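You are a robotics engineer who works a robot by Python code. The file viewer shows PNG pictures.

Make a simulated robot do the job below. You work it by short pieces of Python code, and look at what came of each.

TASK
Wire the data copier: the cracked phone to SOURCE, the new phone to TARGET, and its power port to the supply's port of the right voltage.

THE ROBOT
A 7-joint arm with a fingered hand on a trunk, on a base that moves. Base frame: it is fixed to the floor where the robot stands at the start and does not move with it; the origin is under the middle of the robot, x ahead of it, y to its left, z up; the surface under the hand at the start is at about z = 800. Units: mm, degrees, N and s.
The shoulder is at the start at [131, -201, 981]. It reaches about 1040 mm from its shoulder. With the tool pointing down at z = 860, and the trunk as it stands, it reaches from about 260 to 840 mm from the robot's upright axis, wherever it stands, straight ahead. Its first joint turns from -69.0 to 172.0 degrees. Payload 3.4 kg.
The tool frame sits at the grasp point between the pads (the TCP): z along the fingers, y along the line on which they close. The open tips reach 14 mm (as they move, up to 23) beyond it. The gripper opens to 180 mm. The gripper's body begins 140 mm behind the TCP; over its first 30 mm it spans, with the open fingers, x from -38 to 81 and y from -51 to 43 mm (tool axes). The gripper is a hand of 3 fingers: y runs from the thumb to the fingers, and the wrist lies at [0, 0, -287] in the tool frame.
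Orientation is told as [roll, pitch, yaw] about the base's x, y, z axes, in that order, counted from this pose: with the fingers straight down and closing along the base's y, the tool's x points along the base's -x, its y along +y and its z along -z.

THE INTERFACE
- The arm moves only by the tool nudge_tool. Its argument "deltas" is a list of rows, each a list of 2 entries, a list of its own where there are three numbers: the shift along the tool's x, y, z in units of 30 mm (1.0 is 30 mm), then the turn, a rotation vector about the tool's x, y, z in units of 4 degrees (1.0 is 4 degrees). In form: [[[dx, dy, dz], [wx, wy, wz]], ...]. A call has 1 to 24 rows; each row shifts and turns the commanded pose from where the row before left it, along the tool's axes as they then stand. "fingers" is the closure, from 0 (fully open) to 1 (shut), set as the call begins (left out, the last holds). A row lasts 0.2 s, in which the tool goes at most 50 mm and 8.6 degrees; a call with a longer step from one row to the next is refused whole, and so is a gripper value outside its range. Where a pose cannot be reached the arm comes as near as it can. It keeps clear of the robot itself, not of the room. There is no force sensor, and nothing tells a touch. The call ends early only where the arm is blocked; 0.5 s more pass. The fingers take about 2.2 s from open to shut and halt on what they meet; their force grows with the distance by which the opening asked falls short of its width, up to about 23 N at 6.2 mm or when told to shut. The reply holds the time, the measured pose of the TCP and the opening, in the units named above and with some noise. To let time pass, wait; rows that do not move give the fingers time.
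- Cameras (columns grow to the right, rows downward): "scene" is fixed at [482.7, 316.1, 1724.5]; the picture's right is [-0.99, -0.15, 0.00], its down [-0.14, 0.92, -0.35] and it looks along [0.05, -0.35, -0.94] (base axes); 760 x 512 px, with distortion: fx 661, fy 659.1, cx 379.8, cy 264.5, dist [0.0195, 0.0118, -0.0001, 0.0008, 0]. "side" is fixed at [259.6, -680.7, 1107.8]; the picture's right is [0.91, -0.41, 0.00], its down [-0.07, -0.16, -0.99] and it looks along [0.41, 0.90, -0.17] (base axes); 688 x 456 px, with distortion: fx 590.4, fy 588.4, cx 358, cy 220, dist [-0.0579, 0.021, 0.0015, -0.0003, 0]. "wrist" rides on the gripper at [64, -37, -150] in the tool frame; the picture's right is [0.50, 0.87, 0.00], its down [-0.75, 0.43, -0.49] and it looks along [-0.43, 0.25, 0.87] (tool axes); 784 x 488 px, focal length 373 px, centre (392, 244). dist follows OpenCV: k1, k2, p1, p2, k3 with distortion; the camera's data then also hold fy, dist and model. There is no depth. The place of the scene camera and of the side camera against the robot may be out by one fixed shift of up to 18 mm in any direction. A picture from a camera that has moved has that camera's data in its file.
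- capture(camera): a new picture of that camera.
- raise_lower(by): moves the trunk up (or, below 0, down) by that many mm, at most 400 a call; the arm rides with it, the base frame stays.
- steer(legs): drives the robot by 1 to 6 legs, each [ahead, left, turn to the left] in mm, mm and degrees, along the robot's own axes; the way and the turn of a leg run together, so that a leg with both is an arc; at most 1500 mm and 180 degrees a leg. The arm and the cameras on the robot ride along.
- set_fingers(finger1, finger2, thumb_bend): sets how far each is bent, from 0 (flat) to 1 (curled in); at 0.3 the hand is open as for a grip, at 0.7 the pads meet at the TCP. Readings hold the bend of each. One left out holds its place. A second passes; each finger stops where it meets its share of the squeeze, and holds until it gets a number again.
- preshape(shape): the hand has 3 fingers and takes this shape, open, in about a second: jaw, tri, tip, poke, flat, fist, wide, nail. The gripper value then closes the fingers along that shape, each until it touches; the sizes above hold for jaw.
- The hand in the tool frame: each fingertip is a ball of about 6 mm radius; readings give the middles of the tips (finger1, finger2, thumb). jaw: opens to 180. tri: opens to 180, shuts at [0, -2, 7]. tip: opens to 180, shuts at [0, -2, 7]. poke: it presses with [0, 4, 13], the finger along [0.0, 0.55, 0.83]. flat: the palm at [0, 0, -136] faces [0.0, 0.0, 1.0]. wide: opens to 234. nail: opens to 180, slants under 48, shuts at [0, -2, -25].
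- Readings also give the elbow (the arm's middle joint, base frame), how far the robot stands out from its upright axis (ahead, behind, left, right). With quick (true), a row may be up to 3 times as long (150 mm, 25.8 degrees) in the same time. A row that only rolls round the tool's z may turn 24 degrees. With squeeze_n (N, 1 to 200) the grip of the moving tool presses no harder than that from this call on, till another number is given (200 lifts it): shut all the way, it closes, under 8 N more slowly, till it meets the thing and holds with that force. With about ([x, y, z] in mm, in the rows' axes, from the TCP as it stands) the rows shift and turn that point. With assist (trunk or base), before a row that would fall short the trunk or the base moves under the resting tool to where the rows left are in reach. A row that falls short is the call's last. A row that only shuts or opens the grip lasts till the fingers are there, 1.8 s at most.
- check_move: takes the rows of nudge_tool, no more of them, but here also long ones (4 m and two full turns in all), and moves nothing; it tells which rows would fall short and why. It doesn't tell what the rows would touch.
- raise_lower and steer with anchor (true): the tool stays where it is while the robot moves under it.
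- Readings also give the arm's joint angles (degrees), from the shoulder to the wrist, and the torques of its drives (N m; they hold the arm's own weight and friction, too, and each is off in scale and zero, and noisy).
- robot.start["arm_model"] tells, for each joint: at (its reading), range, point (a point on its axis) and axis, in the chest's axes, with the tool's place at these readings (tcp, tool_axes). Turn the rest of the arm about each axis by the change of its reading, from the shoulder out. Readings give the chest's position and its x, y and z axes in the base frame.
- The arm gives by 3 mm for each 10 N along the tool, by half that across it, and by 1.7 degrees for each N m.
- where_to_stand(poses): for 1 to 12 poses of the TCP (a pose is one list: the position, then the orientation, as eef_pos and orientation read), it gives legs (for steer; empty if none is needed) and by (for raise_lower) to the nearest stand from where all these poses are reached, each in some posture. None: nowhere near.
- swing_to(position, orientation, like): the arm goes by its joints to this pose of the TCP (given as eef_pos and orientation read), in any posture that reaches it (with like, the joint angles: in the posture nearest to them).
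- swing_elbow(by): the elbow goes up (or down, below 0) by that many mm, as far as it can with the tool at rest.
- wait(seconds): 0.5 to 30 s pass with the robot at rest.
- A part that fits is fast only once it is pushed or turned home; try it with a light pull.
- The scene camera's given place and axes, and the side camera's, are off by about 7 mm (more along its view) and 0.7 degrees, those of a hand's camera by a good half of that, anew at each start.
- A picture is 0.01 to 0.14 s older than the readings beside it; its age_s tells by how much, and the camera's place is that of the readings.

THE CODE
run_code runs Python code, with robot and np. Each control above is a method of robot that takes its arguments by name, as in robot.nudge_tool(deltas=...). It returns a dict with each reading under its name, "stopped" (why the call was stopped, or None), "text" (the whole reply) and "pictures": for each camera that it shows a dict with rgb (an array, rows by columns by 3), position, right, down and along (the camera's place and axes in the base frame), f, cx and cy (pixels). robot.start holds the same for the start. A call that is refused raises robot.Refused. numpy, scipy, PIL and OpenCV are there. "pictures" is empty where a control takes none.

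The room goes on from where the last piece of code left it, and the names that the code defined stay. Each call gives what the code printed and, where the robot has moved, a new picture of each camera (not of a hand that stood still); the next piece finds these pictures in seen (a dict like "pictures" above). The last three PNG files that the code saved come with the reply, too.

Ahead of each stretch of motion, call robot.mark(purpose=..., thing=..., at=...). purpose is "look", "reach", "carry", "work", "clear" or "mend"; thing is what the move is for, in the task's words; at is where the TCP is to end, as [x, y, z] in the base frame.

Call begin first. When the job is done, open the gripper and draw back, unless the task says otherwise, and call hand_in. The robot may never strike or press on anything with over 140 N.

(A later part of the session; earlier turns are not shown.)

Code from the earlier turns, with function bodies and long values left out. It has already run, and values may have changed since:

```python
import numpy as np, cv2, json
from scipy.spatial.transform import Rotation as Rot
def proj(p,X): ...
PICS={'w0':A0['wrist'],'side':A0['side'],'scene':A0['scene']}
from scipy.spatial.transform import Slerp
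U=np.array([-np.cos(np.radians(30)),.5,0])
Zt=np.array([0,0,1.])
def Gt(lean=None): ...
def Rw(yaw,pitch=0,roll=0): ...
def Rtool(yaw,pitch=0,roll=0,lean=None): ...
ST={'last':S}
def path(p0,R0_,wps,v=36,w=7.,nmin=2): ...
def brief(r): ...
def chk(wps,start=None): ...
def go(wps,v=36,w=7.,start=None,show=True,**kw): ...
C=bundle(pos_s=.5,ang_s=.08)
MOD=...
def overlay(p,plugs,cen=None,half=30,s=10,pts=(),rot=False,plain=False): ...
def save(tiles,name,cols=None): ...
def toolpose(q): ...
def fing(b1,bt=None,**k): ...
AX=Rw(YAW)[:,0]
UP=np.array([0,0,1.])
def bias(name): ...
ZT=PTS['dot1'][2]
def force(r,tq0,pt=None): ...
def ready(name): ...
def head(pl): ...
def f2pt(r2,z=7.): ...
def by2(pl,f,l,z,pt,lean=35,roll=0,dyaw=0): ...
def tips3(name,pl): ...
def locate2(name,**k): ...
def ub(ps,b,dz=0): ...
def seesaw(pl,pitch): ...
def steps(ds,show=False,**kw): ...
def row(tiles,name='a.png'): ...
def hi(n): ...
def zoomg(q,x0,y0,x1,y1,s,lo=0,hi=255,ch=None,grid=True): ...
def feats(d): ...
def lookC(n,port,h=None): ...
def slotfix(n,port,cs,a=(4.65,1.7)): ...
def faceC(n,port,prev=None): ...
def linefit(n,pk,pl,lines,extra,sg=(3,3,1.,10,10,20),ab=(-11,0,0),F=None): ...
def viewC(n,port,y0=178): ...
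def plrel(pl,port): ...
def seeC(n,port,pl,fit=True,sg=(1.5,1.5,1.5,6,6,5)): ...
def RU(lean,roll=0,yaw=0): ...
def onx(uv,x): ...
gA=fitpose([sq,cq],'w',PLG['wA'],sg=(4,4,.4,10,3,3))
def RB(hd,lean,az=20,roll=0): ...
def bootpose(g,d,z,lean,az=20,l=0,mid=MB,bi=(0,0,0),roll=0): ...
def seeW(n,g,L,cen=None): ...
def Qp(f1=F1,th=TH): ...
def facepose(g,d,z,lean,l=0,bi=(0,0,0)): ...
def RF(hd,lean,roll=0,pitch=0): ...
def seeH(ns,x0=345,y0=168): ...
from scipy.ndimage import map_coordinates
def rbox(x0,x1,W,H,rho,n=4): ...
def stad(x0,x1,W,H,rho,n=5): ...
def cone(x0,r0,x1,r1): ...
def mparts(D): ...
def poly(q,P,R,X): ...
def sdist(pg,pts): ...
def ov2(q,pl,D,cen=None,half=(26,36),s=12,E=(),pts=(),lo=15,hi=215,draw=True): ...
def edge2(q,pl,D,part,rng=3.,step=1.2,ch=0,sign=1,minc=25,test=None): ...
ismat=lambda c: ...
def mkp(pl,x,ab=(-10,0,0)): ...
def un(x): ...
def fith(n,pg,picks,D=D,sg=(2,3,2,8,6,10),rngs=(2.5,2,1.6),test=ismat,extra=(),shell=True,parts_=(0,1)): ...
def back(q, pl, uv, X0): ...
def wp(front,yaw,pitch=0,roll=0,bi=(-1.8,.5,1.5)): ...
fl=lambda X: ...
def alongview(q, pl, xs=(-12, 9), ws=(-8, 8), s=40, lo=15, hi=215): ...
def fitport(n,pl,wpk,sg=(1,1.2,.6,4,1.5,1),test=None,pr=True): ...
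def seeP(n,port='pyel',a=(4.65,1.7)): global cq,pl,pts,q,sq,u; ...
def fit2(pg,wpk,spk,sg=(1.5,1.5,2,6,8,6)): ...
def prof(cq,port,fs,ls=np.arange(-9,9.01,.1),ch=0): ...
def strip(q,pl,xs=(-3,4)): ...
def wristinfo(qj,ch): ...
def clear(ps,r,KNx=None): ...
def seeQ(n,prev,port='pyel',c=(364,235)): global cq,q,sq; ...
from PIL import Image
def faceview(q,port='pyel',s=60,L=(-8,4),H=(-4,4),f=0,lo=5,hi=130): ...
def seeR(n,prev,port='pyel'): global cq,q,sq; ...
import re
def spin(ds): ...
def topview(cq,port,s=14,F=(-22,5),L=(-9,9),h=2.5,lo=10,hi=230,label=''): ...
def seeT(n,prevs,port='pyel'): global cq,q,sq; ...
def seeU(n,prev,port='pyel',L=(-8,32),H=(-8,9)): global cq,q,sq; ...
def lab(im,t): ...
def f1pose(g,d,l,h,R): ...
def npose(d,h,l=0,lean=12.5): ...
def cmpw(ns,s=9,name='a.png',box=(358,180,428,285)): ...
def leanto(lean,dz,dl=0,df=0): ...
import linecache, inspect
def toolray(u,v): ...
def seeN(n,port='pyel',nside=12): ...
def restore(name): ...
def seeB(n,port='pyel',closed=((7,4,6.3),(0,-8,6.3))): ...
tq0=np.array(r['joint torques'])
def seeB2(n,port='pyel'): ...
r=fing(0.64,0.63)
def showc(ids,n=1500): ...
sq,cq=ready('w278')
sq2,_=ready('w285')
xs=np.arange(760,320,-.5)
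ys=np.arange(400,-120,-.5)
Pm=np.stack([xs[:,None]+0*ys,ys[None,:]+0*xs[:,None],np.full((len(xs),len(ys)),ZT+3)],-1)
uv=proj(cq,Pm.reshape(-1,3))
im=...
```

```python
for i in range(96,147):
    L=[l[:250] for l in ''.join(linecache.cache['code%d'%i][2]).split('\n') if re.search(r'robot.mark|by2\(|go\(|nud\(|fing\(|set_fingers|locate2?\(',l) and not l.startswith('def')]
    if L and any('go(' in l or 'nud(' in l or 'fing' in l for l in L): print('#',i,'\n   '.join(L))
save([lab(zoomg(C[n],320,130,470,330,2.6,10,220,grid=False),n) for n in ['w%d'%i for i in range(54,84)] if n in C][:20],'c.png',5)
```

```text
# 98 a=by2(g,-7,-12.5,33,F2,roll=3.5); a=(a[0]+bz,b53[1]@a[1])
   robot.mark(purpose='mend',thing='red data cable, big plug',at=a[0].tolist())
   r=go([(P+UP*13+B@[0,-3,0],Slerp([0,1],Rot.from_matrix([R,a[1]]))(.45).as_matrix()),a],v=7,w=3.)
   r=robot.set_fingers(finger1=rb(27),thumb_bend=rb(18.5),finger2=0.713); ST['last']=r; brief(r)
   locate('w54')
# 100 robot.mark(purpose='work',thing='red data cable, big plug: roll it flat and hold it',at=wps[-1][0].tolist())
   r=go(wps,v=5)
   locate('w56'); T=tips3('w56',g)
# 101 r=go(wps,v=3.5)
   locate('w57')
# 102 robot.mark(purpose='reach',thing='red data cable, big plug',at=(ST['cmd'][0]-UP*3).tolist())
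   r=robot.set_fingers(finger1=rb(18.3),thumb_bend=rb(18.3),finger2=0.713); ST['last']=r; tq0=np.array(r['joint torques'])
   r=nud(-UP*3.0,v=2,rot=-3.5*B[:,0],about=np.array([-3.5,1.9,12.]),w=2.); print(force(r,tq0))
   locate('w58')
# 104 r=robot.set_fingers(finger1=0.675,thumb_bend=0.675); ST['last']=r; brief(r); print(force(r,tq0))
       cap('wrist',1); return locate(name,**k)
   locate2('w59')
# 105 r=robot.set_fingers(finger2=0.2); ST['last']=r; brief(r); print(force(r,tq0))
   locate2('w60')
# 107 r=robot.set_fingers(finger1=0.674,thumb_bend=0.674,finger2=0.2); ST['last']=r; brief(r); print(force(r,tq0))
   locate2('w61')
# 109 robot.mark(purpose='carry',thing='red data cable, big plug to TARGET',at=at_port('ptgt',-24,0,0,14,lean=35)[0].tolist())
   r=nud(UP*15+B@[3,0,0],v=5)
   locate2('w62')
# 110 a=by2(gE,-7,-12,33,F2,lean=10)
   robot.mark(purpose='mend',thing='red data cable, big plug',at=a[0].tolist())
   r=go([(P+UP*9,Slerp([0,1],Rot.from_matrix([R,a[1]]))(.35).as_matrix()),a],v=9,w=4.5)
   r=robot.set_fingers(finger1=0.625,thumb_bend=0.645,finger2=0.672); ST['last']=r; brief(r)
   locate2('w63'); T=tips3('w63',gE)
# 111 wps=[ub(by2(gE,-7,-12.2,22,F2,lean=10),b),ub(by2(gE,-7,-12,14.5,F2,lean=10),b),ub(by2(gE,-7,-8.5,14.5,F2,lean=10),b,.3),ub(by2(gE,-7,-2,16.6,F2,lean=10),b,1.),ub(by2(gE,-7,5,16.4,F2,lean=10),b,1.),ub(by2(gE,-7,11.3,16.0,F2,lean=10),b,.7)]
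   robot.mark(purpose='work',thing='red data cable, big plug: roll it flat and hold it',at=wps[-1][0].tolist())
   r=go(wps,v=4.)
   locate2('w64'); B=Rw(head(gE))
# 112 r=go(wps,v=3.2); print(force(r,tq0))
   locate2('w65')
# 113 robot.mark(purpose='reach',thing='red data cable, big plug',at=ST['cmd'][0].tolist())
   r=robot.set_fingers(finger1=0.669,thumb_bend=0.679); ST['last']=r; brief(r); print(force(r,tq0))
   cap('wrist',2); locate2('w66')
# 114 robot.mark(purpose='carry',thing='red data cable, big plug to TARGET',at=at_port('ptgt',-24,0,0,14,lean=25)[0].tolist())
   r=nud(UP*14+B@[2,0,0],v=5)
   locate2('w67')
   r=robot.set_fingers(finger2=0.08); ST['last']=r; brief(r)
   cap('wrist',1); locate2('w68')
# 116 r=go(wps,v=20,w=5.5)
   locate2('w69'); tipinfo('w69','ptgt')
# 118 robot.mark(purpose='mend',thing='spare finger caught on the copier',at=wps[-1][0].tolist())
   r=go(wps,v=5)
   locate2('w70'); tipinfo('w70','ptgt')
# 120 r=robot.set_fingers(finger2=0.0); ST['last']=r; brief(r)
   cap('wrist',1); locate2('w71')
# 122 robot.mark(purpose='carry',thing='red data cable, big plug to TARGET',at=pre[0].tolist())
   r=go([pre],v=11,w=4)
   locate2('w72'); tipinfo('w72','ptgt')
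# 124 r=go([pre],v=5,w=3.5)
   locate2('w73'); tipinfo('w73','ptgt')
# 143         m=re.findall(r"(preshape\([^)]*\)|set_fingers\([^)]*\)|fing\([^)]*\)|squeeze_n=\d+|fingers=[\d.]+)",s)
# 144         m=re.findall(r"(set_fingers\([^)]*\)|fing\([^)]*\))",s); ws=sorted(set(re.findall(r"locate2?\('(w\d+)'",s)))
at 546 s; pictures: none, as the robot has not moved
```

```python
save([lab(zoomg(C[n],320,130,470,330,3,10,220,grid=False),n) for n in ['w%d'%i for i in (63,64,65,66,67,68,69,72)] if n in C],'c.png',4) if False else None
ims=[lab(cv2.resize(C[n]['rgb'][130:330,320:470],None,fx=3,fy=3,interpolation=cv2.INTER_CUBIC),n) for n in ['w%d'%i for i in (63,64,65,66,67,68,69,72)] if n in C]
save(ims,'c.png',4)
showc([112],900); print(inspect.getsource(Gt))
gW=(np.array([369.0,106.8,ZT+8.4]),Rw(111.5,0,90),MOD['A'])
F2=f2pt(13.6,7.2)
P,R=ST['cmd']
for lean in (7,10):
    a=by2(gW,-7,-12,33,F2,lean=lean)
    sl=Slerp([0,1],Rot.from_matrix([R,a[1]]))
    wps=[(P+UP*40-AX*20,sl(.03).as_matrix()),(np.array([520,220,895.]),sl(.55).as_matrix()),a,by2(gW,-7,12,15,F2,lean=lean)]
    c=chk(wps,ST['cmd']); print(clear(path(P,R,wps,60,20),ST['last'])[::2])
print([j['range'] for j in robot.start['arm_model']['joints']] if isinstance(robot.start['arm_model'],dict) and 'joints' in robot.start['arm_model'] else str(robot.start['arm_model'])[:900])
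```

```text
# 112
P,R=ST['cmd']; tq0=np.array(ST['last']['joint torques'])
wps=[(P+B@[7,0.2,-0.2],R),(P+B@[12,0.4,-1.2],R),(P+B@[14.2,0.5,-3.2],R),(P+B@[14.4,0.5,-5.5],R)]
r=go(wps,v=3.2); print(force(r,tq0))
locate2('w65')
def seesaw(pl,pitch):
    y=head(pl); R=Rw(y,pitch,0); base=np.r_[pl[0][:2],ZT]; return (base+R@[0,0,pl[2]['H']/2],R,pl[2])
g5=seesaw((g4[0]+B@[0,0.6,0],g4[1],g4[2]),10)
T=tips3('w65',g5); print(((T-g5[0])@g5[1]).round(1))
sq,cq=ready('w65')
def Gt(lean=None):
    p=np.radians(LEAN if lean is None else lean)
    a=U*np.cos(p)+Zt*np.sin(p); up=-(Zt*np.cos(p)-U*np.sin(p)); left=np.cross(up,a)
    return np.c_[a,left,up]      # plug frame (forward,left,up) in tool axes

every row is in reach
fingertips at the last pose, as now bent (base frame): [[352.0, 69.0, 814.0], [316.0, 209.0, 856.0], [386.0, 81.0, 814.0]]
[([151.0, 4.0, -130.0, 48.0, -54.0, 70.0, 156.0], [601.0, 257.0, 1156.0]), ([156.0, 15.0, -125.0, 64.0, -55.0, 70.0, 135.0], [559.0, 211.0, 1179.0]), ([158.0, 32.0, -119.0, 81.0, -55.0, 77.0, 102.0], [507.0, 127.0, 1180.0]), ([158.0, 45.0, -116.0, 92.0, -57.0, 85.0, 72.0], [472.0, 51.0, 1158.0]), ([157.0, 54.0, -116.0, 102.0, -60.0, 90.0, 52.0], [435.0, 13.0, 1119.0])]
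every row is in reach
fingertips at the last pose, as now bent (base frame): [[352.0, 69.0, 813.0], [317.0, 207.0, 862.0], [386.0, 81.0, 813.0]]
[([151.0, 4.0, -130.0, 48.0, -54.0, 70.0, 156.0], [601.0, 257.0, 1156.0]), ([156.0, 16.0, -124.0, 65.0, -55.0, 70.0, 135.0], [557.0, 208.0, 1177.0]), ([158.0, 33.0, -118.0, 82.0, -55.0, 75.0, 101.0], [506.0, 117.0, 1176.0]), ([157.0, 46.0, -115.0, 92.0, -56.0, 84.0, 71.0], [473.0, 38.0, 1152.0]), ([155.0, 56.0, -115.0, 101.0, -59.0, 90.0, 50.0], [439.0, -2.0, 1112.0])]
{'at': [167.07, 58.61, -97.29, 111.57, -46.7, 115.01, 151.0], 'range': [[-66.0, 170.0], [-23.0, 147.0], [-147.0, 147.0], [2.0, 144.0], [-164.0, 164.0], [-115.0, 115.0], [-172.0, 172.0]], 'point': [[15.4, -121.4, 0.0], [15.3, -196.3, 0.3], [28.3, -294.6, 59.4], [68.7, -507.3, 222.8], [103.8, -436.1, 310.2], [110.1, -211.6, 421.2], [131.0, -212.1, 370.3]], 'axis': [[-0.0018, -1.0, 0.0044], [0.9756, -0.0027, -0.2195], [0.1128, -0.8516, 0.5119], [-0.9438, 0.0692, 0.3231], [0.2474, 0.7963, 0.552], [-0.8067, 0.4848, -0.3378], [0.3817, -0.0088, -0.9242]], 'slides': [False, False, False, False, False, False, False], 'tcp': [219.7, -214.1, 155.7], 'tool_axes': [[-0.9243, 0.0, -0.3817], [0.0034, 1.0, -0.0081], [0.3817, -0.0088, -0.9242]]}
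at 546 s; pictures: scene, wrist, side, c.png
```

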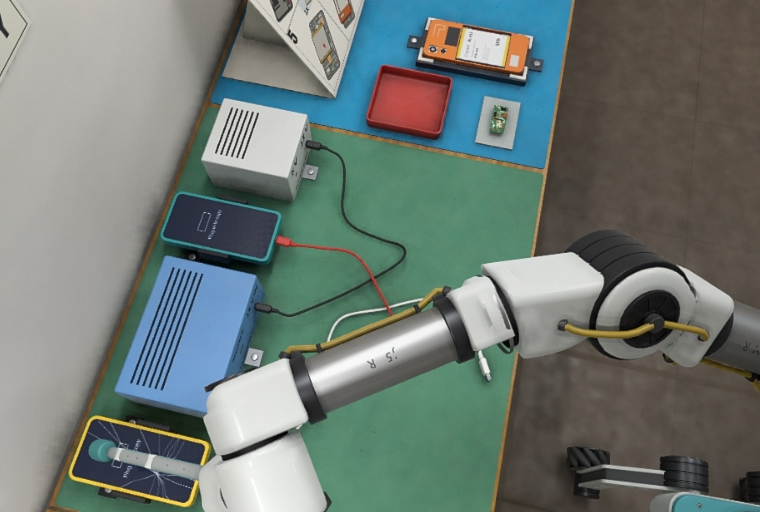

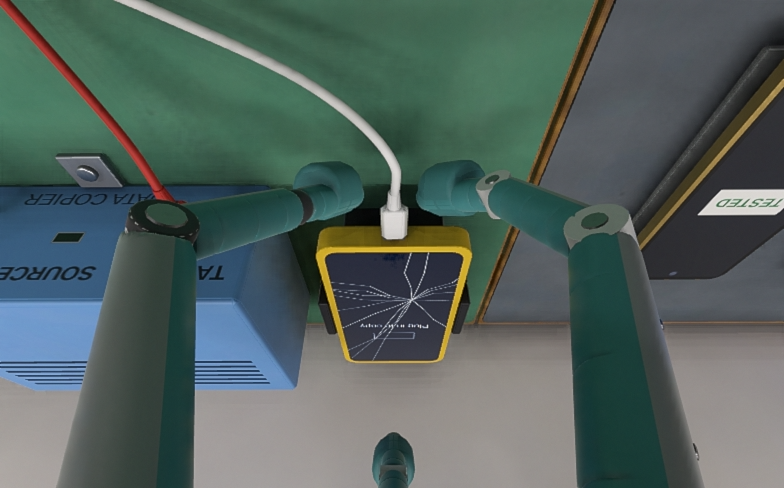

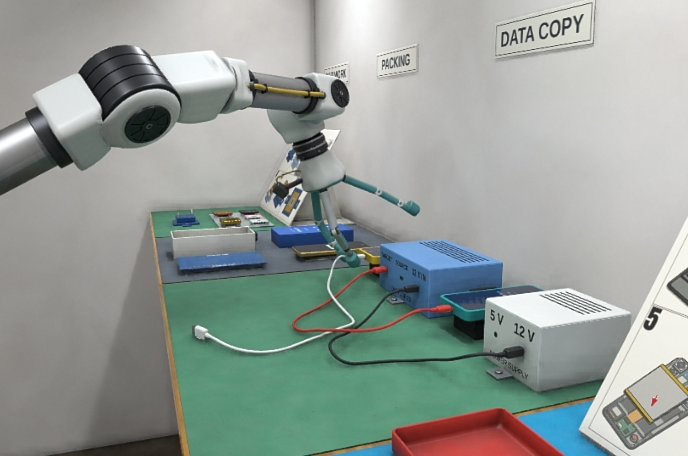

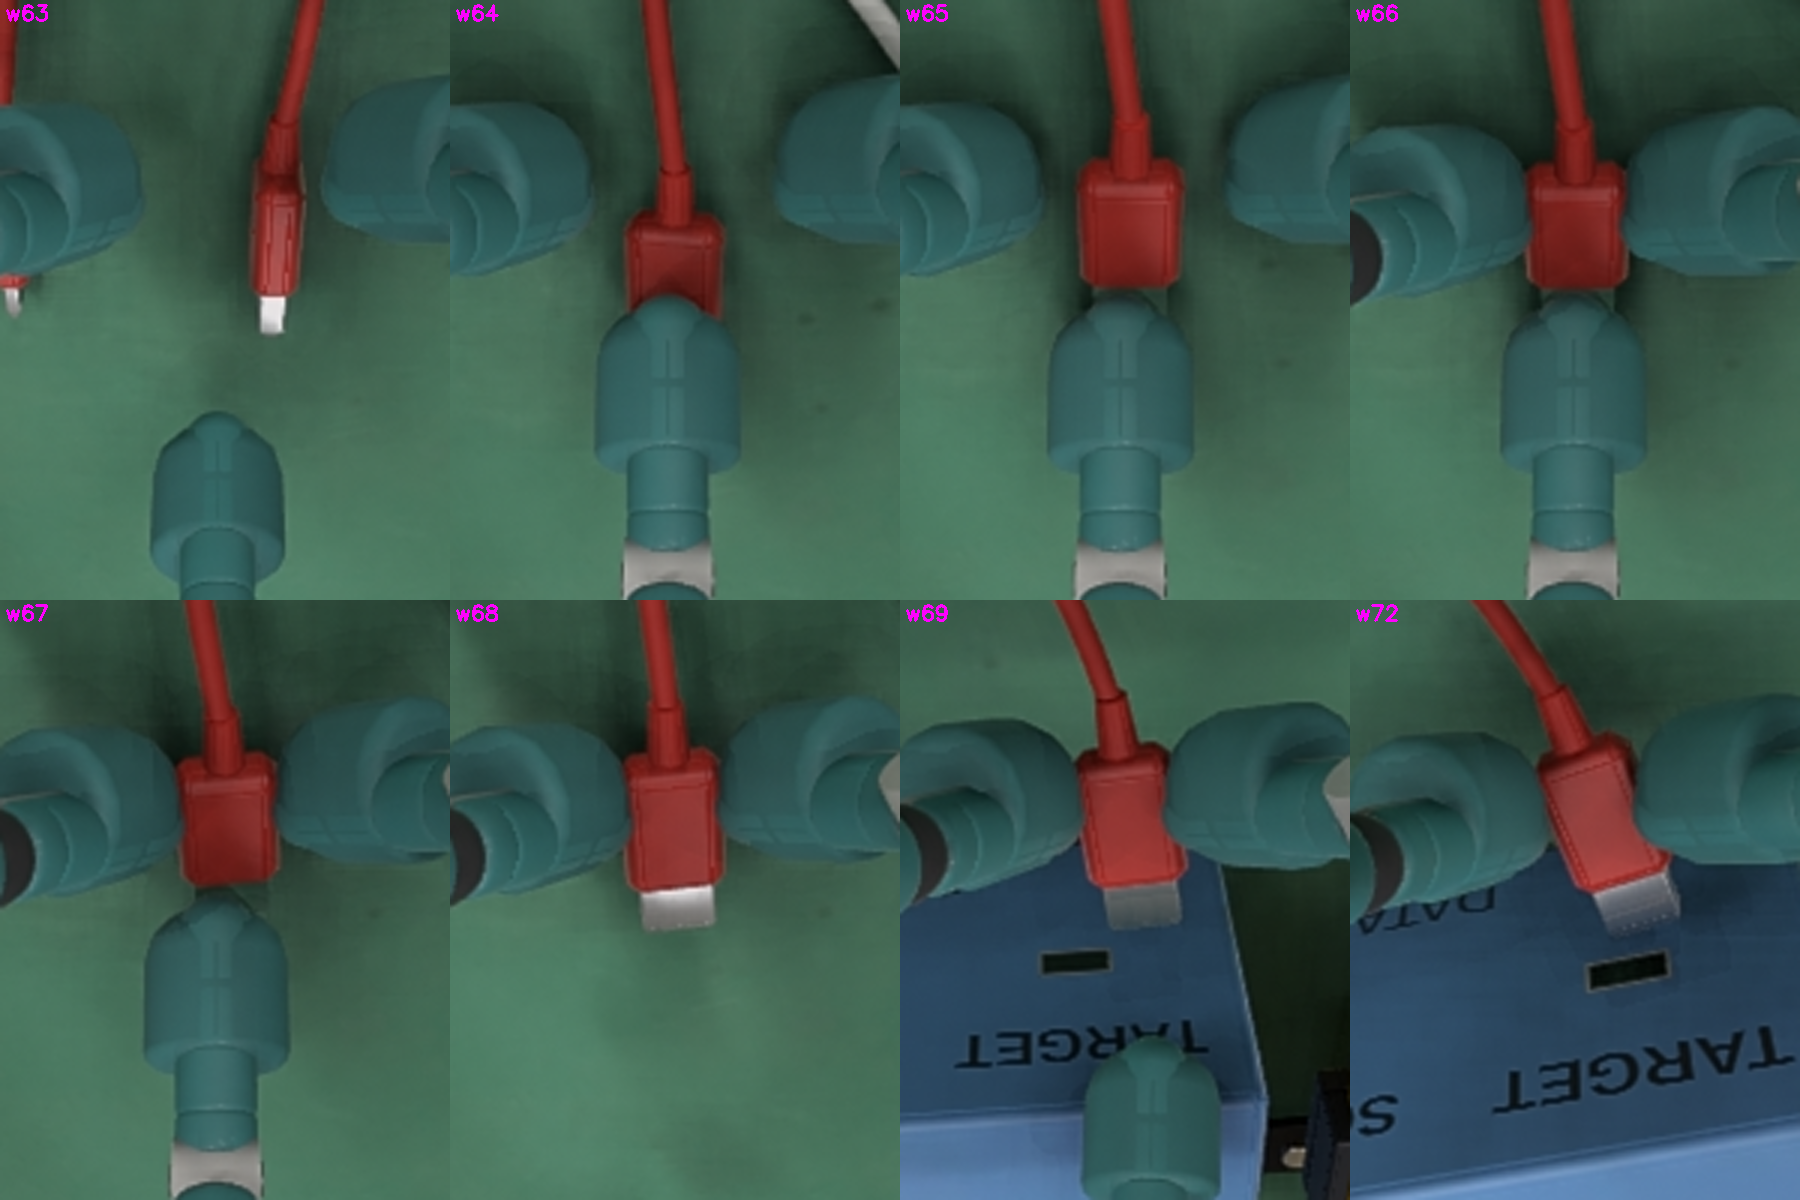

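```python
a=by2(gW,-7,-12,33,F2,lean=10); a=(a[0]+[1.5,0,-2.0],a[1])
P,R=ST['cmd']; sl=Slerp([0,1],Rot.from_matrix([R,a[1]]))
wps=[(P+UP*38-AX*14,sl(.02).as_matrix()),(np.array([525,215,893.]),sl(.55).as_matrix()),a]
robot.mark(purpose='reach',thing='big plug of the white cable',at=a[0].round(0).tolist())
print(len(path(P,R,wps,26,7.2)))
r=go(wps,v=26,w=7.2)
r=robot.set_fingers(finger1=0.625,thumb_bend=0.645,finger2=0.672); ST['last']=r; brief(r)
locate2('w286'); q=C['w286']; sq,cq=ready('w286'); T=tips3('w286',gW)
row([overlay(q,[gW],half=(45,55),s=8),overlay(sq,[gW],half=(36,36),s=8,pts=T),overlay(cq,[gW],half=(30,36),s=8,pts=T)])
row([topview(cq,p_,s=22,F=(-34,6),L=(-11,11),label=p_) for p_ in ('pyel','pteal','ptgt')],'b.png')
```

```text
20
rows 20 err [-2.   -0.86  0.97] [ 0.47  0.09 -0.19]
{'stopped': None, 'clock': 550.5, 'eef_pos': [387.6, 90.2, 837.7], 'orientation': [5.2, -9.1, 80.9], 'bend': [0.64, 0.0, 0.63], 'fingertips': [[17.1, 10.0, 7.2], [-120.0, 69.0, -14.6], [0.1, -22.3, 8.0]], 'joint angles': [149.9, 54.7, -111.0, 99.0, -60.8, 90.6, 50.6], 'joint torques': [17.84, -6.16, 9.12, -3.39, 0.76, 0.09, -0.09], 'elbow': [159.6, -213.6, 1079.3]}
{'stopped': None, 'clock': 551.8, 'eef_pos': [387.6, 90.3, 837.6], 'orientation': [5.2, -9.1, 80.8], 'bend': [0.62, 0.43, 0.64], 'fingertips': [[21.2, 12.3, 8.8], [-55.7, 31.4, 18.0], [-0.1, -20.7, 7.7]], 'joint angles': [149.9, 54.7, -111.0, 99.0, -60.7, 90.6, 50.6], 'joint torques': [18.39, -6.16, 9.05, -3.65, 0.77, 0.03, -0.06], 'elbow': [159.6, -213.6, 1079.3]}
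w286 [('dot1', 0.73, [-0.7, -0.2]), ('dot2', 0.9, [-0.8, -0.2])]
cost 0.9 n 2
w286 tool [387.73  90.87 838.82] minus cmd [-1.86 -0.19  2.1 ] [ 0.48  0.05 -0.29]
f1,f2,thumb (fwd,left,over mat) [[-32.0, 9.7, 26.9], [44.5, -12.6, 31.7], [-30.5, -29.5, 28.4]]
at 552 s; pictures: scene, wrist, side, a.png, b.png
```

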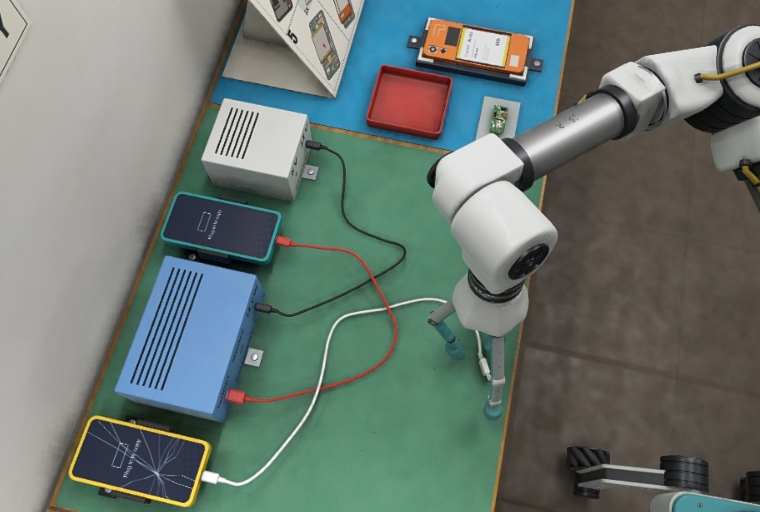

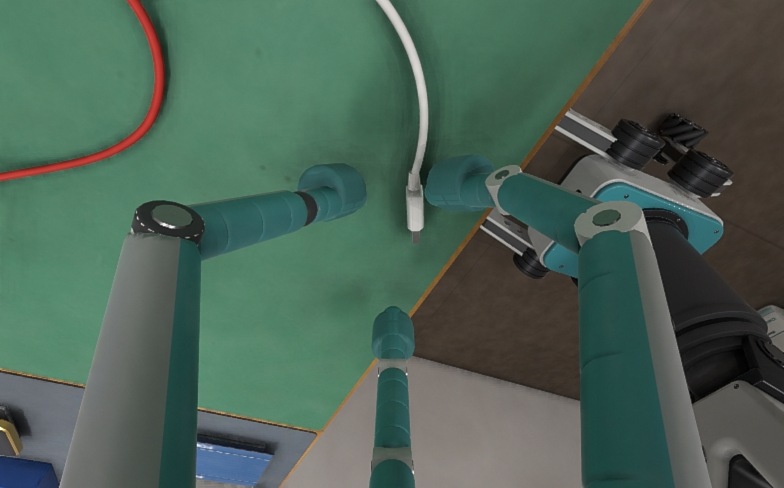

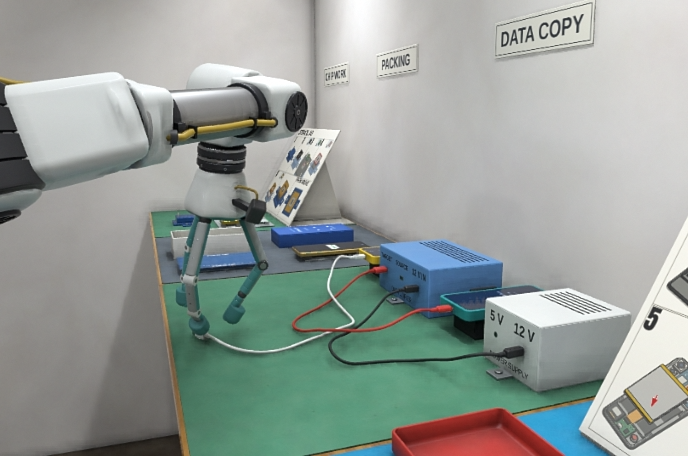

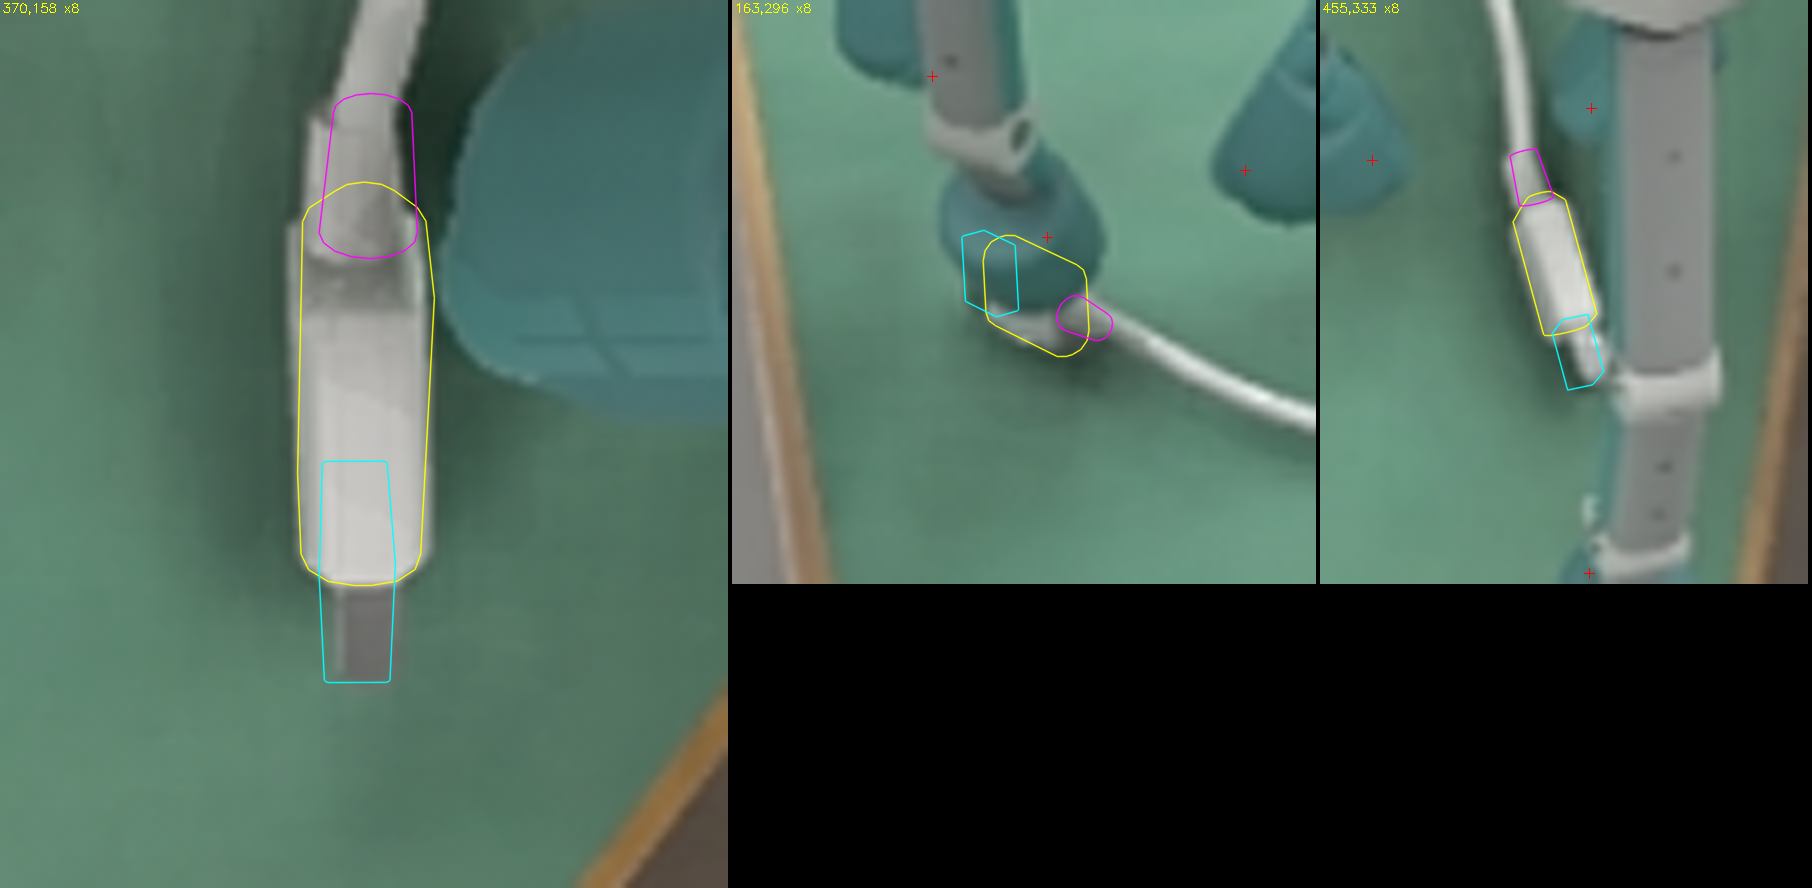

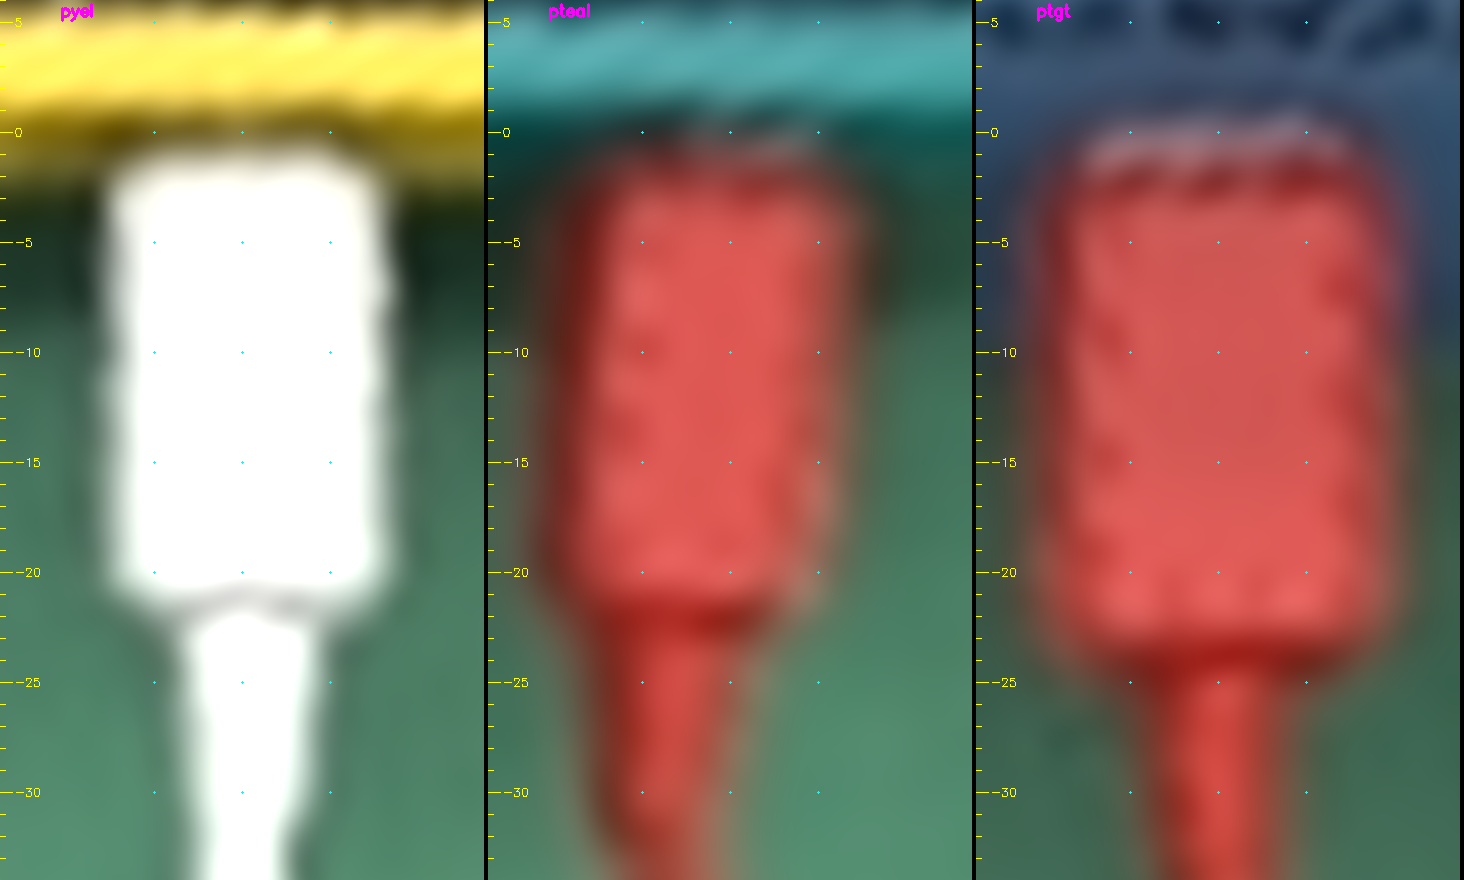

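```python
gW=(np.array([368.7,106.6,ZT+8.4]),Rw(114.3,0,90),MOD['A'])
b=bias('w286'); print(b[0]); F2=f2pt(13.6,7.2); B=Rw(head(gW))
wps=[ub(by2(gW,f_,l_,h_,F2,lean=10),b,dz) for f_,l_,h_,dz in [(-7,-12.3,26,0),(-7,-12.3,20,0),(-7,-12,14.7,0),(-7,-8.5,14.7,.3),(-7,-2,16.8,1.),(-7,5,16.6,1.),(-7,11.3,16.2,.7)]]
robot.mark(purpose='work',thing='big plug of the white cable: tip it flat',at=wps[-1][0].round(0).tolist())
tq0=np.array(ST['last']['joint torques'])
r=go(wps,v=3.6); print('F',force(r,tq0))
locate2('w287'); q=C['w287']; sq,cq=ready('w287')
g4=(np.r_[(gW[0]+B@[0,11.5,0])[:2],ZT+4.4],Rw(head(gW)),MOD['A'])
T=tips3('w287',g4)
row([overlay(q,[g4],half=(45,55),s=8),overlay(sq,[g4],half=(36,36),s=8,pts=T),overlay(cq,[g4],half=(30,36),s=8,pts=T)])
row([lab(zoomg(C[n],340,160,450,280,7,10,240),n) for n in ('w287','w64')],'b.png')
```

```text
[ 1.86  0.19 -2.1 ]
rows 14 err [-0.47  0.59  2.77] [ 0.34  0.13 -0.  ]
{'stopped': None, 'clock': 554.9, 'eef_pos': [368.7, 83.0, 823.3], 'orientation': [5.1, -8.5, 84.2], 'bend': [0.62, 0.67, 0.64], 'fingertips': [[21.2, 12.3, 8.8], [-12.3, 7.1, 8.2], [-0.1, -20.7, 7.7]], 'joint angles': [148.7, 57.2, -111.1, 102.9, -62.4, 90.4, 48.6], 'joint torques': [17.83, -5.89, 9.21, -3.09, 0.76, 0.11, -0.06], 'elbow': [151.5, -224.7, 1069.5]}
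F [-0.39  0.04 -0.71]
w287 [('dot2', 0.91, [0.0, -0.0])]
cost 0.0 n 1
w287 tool [368.17  82.29 823.3 ] minus cmd [-1.01 -0.12  2.77] [ 0.32  0.11 -0.  ]
f1,f2,thumb (fwd,left,over mat) [[-32.6, 20.2, 11.6], [-6.5, -0.9, 16.7], [-30.6, -19.0, 12.9]]
at 555 s; pictures: scene, wrist, side, a.png, b.png
```

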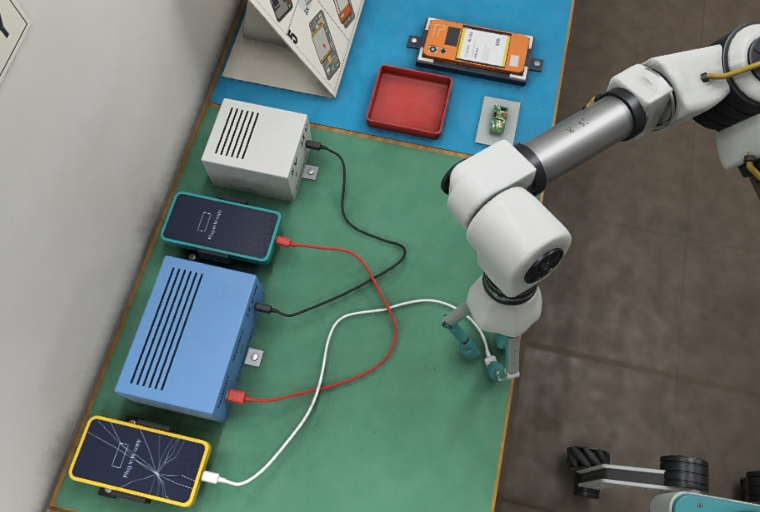

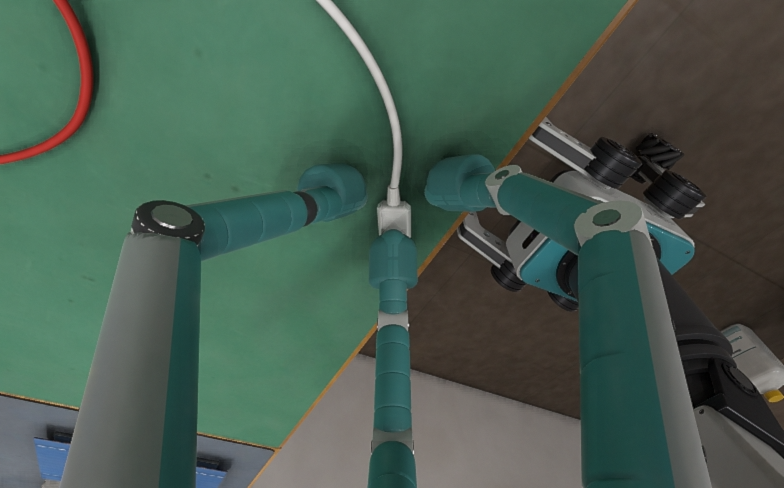

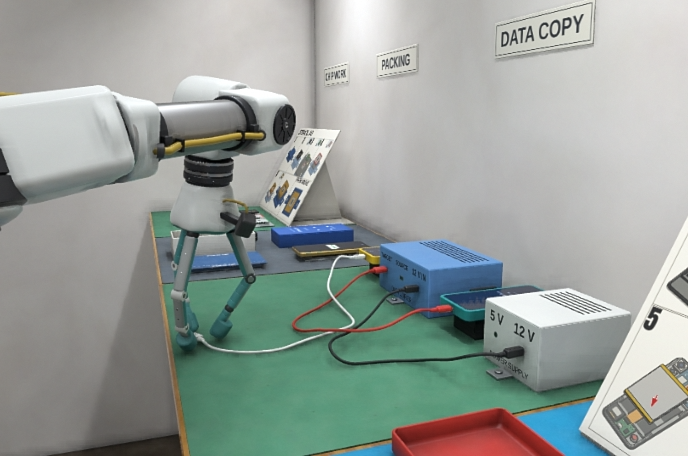

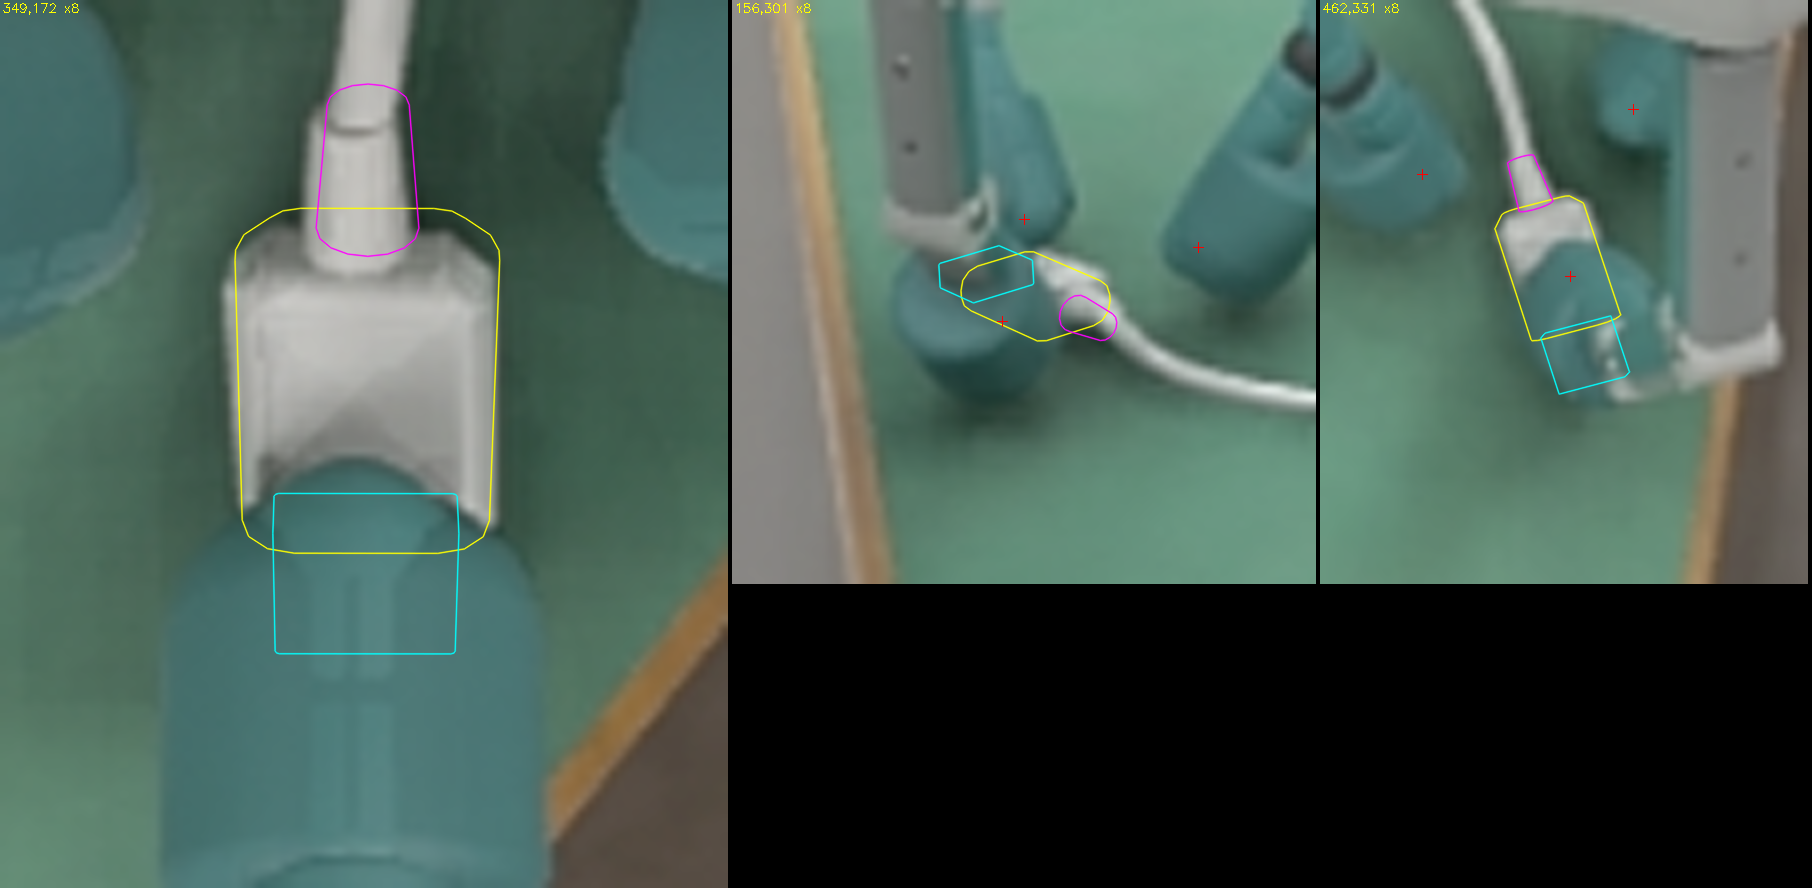

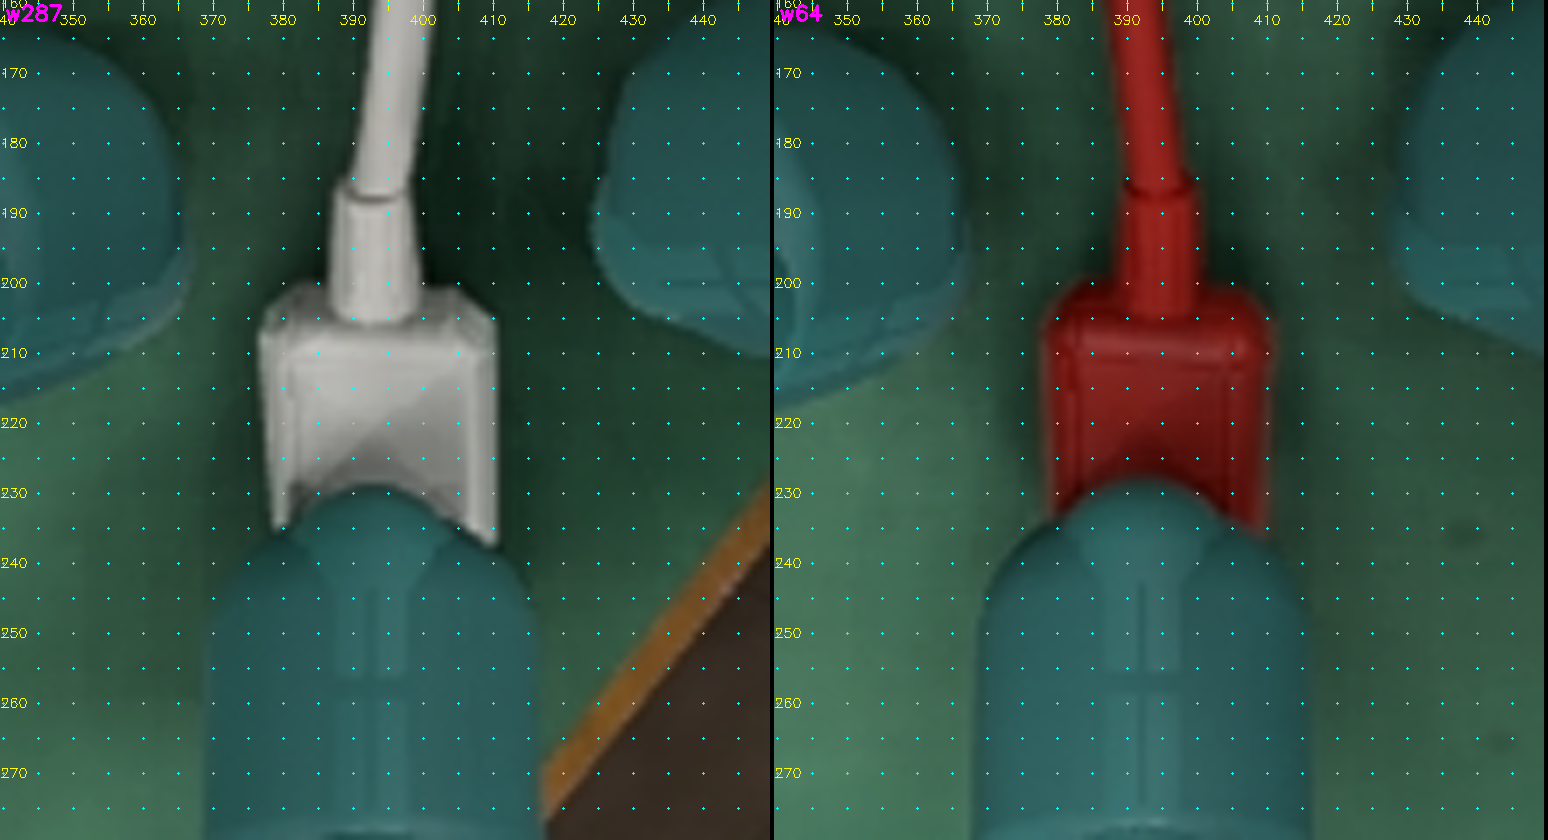

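```python
for n in ('w64','w65','w66','w86','w87','w88','w287'):
    P,R=toolpose(C[n]); print(n,'tool z',(P[2]-ZT).round(1),'lean %.1f'%np.degrees(np.arcsin((R@U)[2])),'tips',PICS[n]['tips'].tolist())
g4=(g4[0]+B@[1.5,-0.3,0],Rw(head(gW)+1.2),MOD['A'])
P,R=ST['cmd']; tq0=np.array(ST['last']['joint torques'])
wps=[(P+B@[6.5,0.2,-0.3],R),(P+B@[11.2,0.5,-1.4],R),(P+B@[13.0,0.6,-3.3],R),(P+B@[13.1,0.6,-5.4],R)]
robot.mark(purpose='work',thing='big plug of the white cable: tip its rear up for the grip',at=wps[-1][0].round(0).tolist())
r=go(wps,v=3.2); print(force(r,tq0))
locate2('w288'); q=C['w288']; sq,cq=ready('w288')
P,R=toolpose(q); print('tool z',P[2]-ZT)
g5=seesaw((g4[0],g4[1],g4[2]),10); T=tips3('w288',g5)
row([lab(zoomg(C[n],350,160,436,262,7,10,240),n) for n in ('w288','w87','w65')],'b.png')
row([overlay(q,[g5],half=(45,55),s=8),overlay(sq,[g5],half=(36,36),s=8,pts=T),overlay(cq,[g5],half=(30,36),s=8,pts=T)])
```

```text
w64 tool z 22.3 lean 10.0 tips [[22.1, 11.6, 7.7], [-10.7, 6.6, 7.9], [0.5, -20.1, 7.3]]
w65 tool z 17.2 lean 10.1 tips [[22.1, 11.6, 7.7], [-10.9, 6.9, 7.5], [0.5, -20.1, 7.3]]
w66 tool z 17.1 lean 10.1 tips [[13.4, 7.9, 7.0], [-10.9, 6.3, 7.8], [0.7, -12.8, 6.9]]
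w86 tool z 19.3 lean 10.0 tips [[17.4, 9.7, 7.0], [-14.6, 7.8, 8.0], [-0.7, -19.9, 7.9]]
w87 tool z 16.2 lean 10.1 tips [[17.4, 9.7, 7.0], [-13.0, 7.8, 6.4], [-0.7, -19.9, 7.9]]
w88 tool z 16.2 lean 10.1 tips [[9.4, 8.7, 10.9], [-12.8, 7.0, 6.9], [-0.4, -14.9, 6.8]]
w287 tool z 22.3 lean 9.9 tips [[21.2, 12.3, 8.8], [-12.3, 7.1, 8.2], [-0.1, -20.7, 7.7]]
rows 8 err [-0.93  1.39  3.07] [ 0.34  0.13 -0.1 ]
{'stopped': None, 'clock': 557.2, 'eef_pos': [362.3, 95.5, 818.2], 'orientation': [5.1, -8.5, 84.1], 'bend': [0.62, 0.67, 0.64], 'fingertips': [[21.2, 12.3, 8.8], [-11.5, 6.2, 6.4], [-0.1, -20.7, 7.7]], 'joint angles': [148.0, 56.5, -110.7, 104.5, -62.5, 89.2, 50.7], 'joint torques': [16.45, -5.5, 8.58, -3.26, 0.47, 0.15, -0.03], 'elbow': [151.4, -220.3, 1065.9]}
[ 0.28 -0.3  -1.81]
w288 [('dot1', 0.98, [-0.1, 0.1]), ('dot2', 0.9, [-0.1, 0.1])]
cost 0.1 n 2
w288 tool [361.89  94.64 817.69] minus cmd [-1.34  0.54  2.56] [ 0.32  0.12 -0.05]
tool z 16.687822755195384
f1,f2,thumb (fwd,left,over mat) [[-20.5, 21.6, 6.0], [3.7, -0.5, 12.6], [-19.4, -17.7, 7.3]]
at 557 s; pictures: scene, wrist, side, b.png, a.png
```

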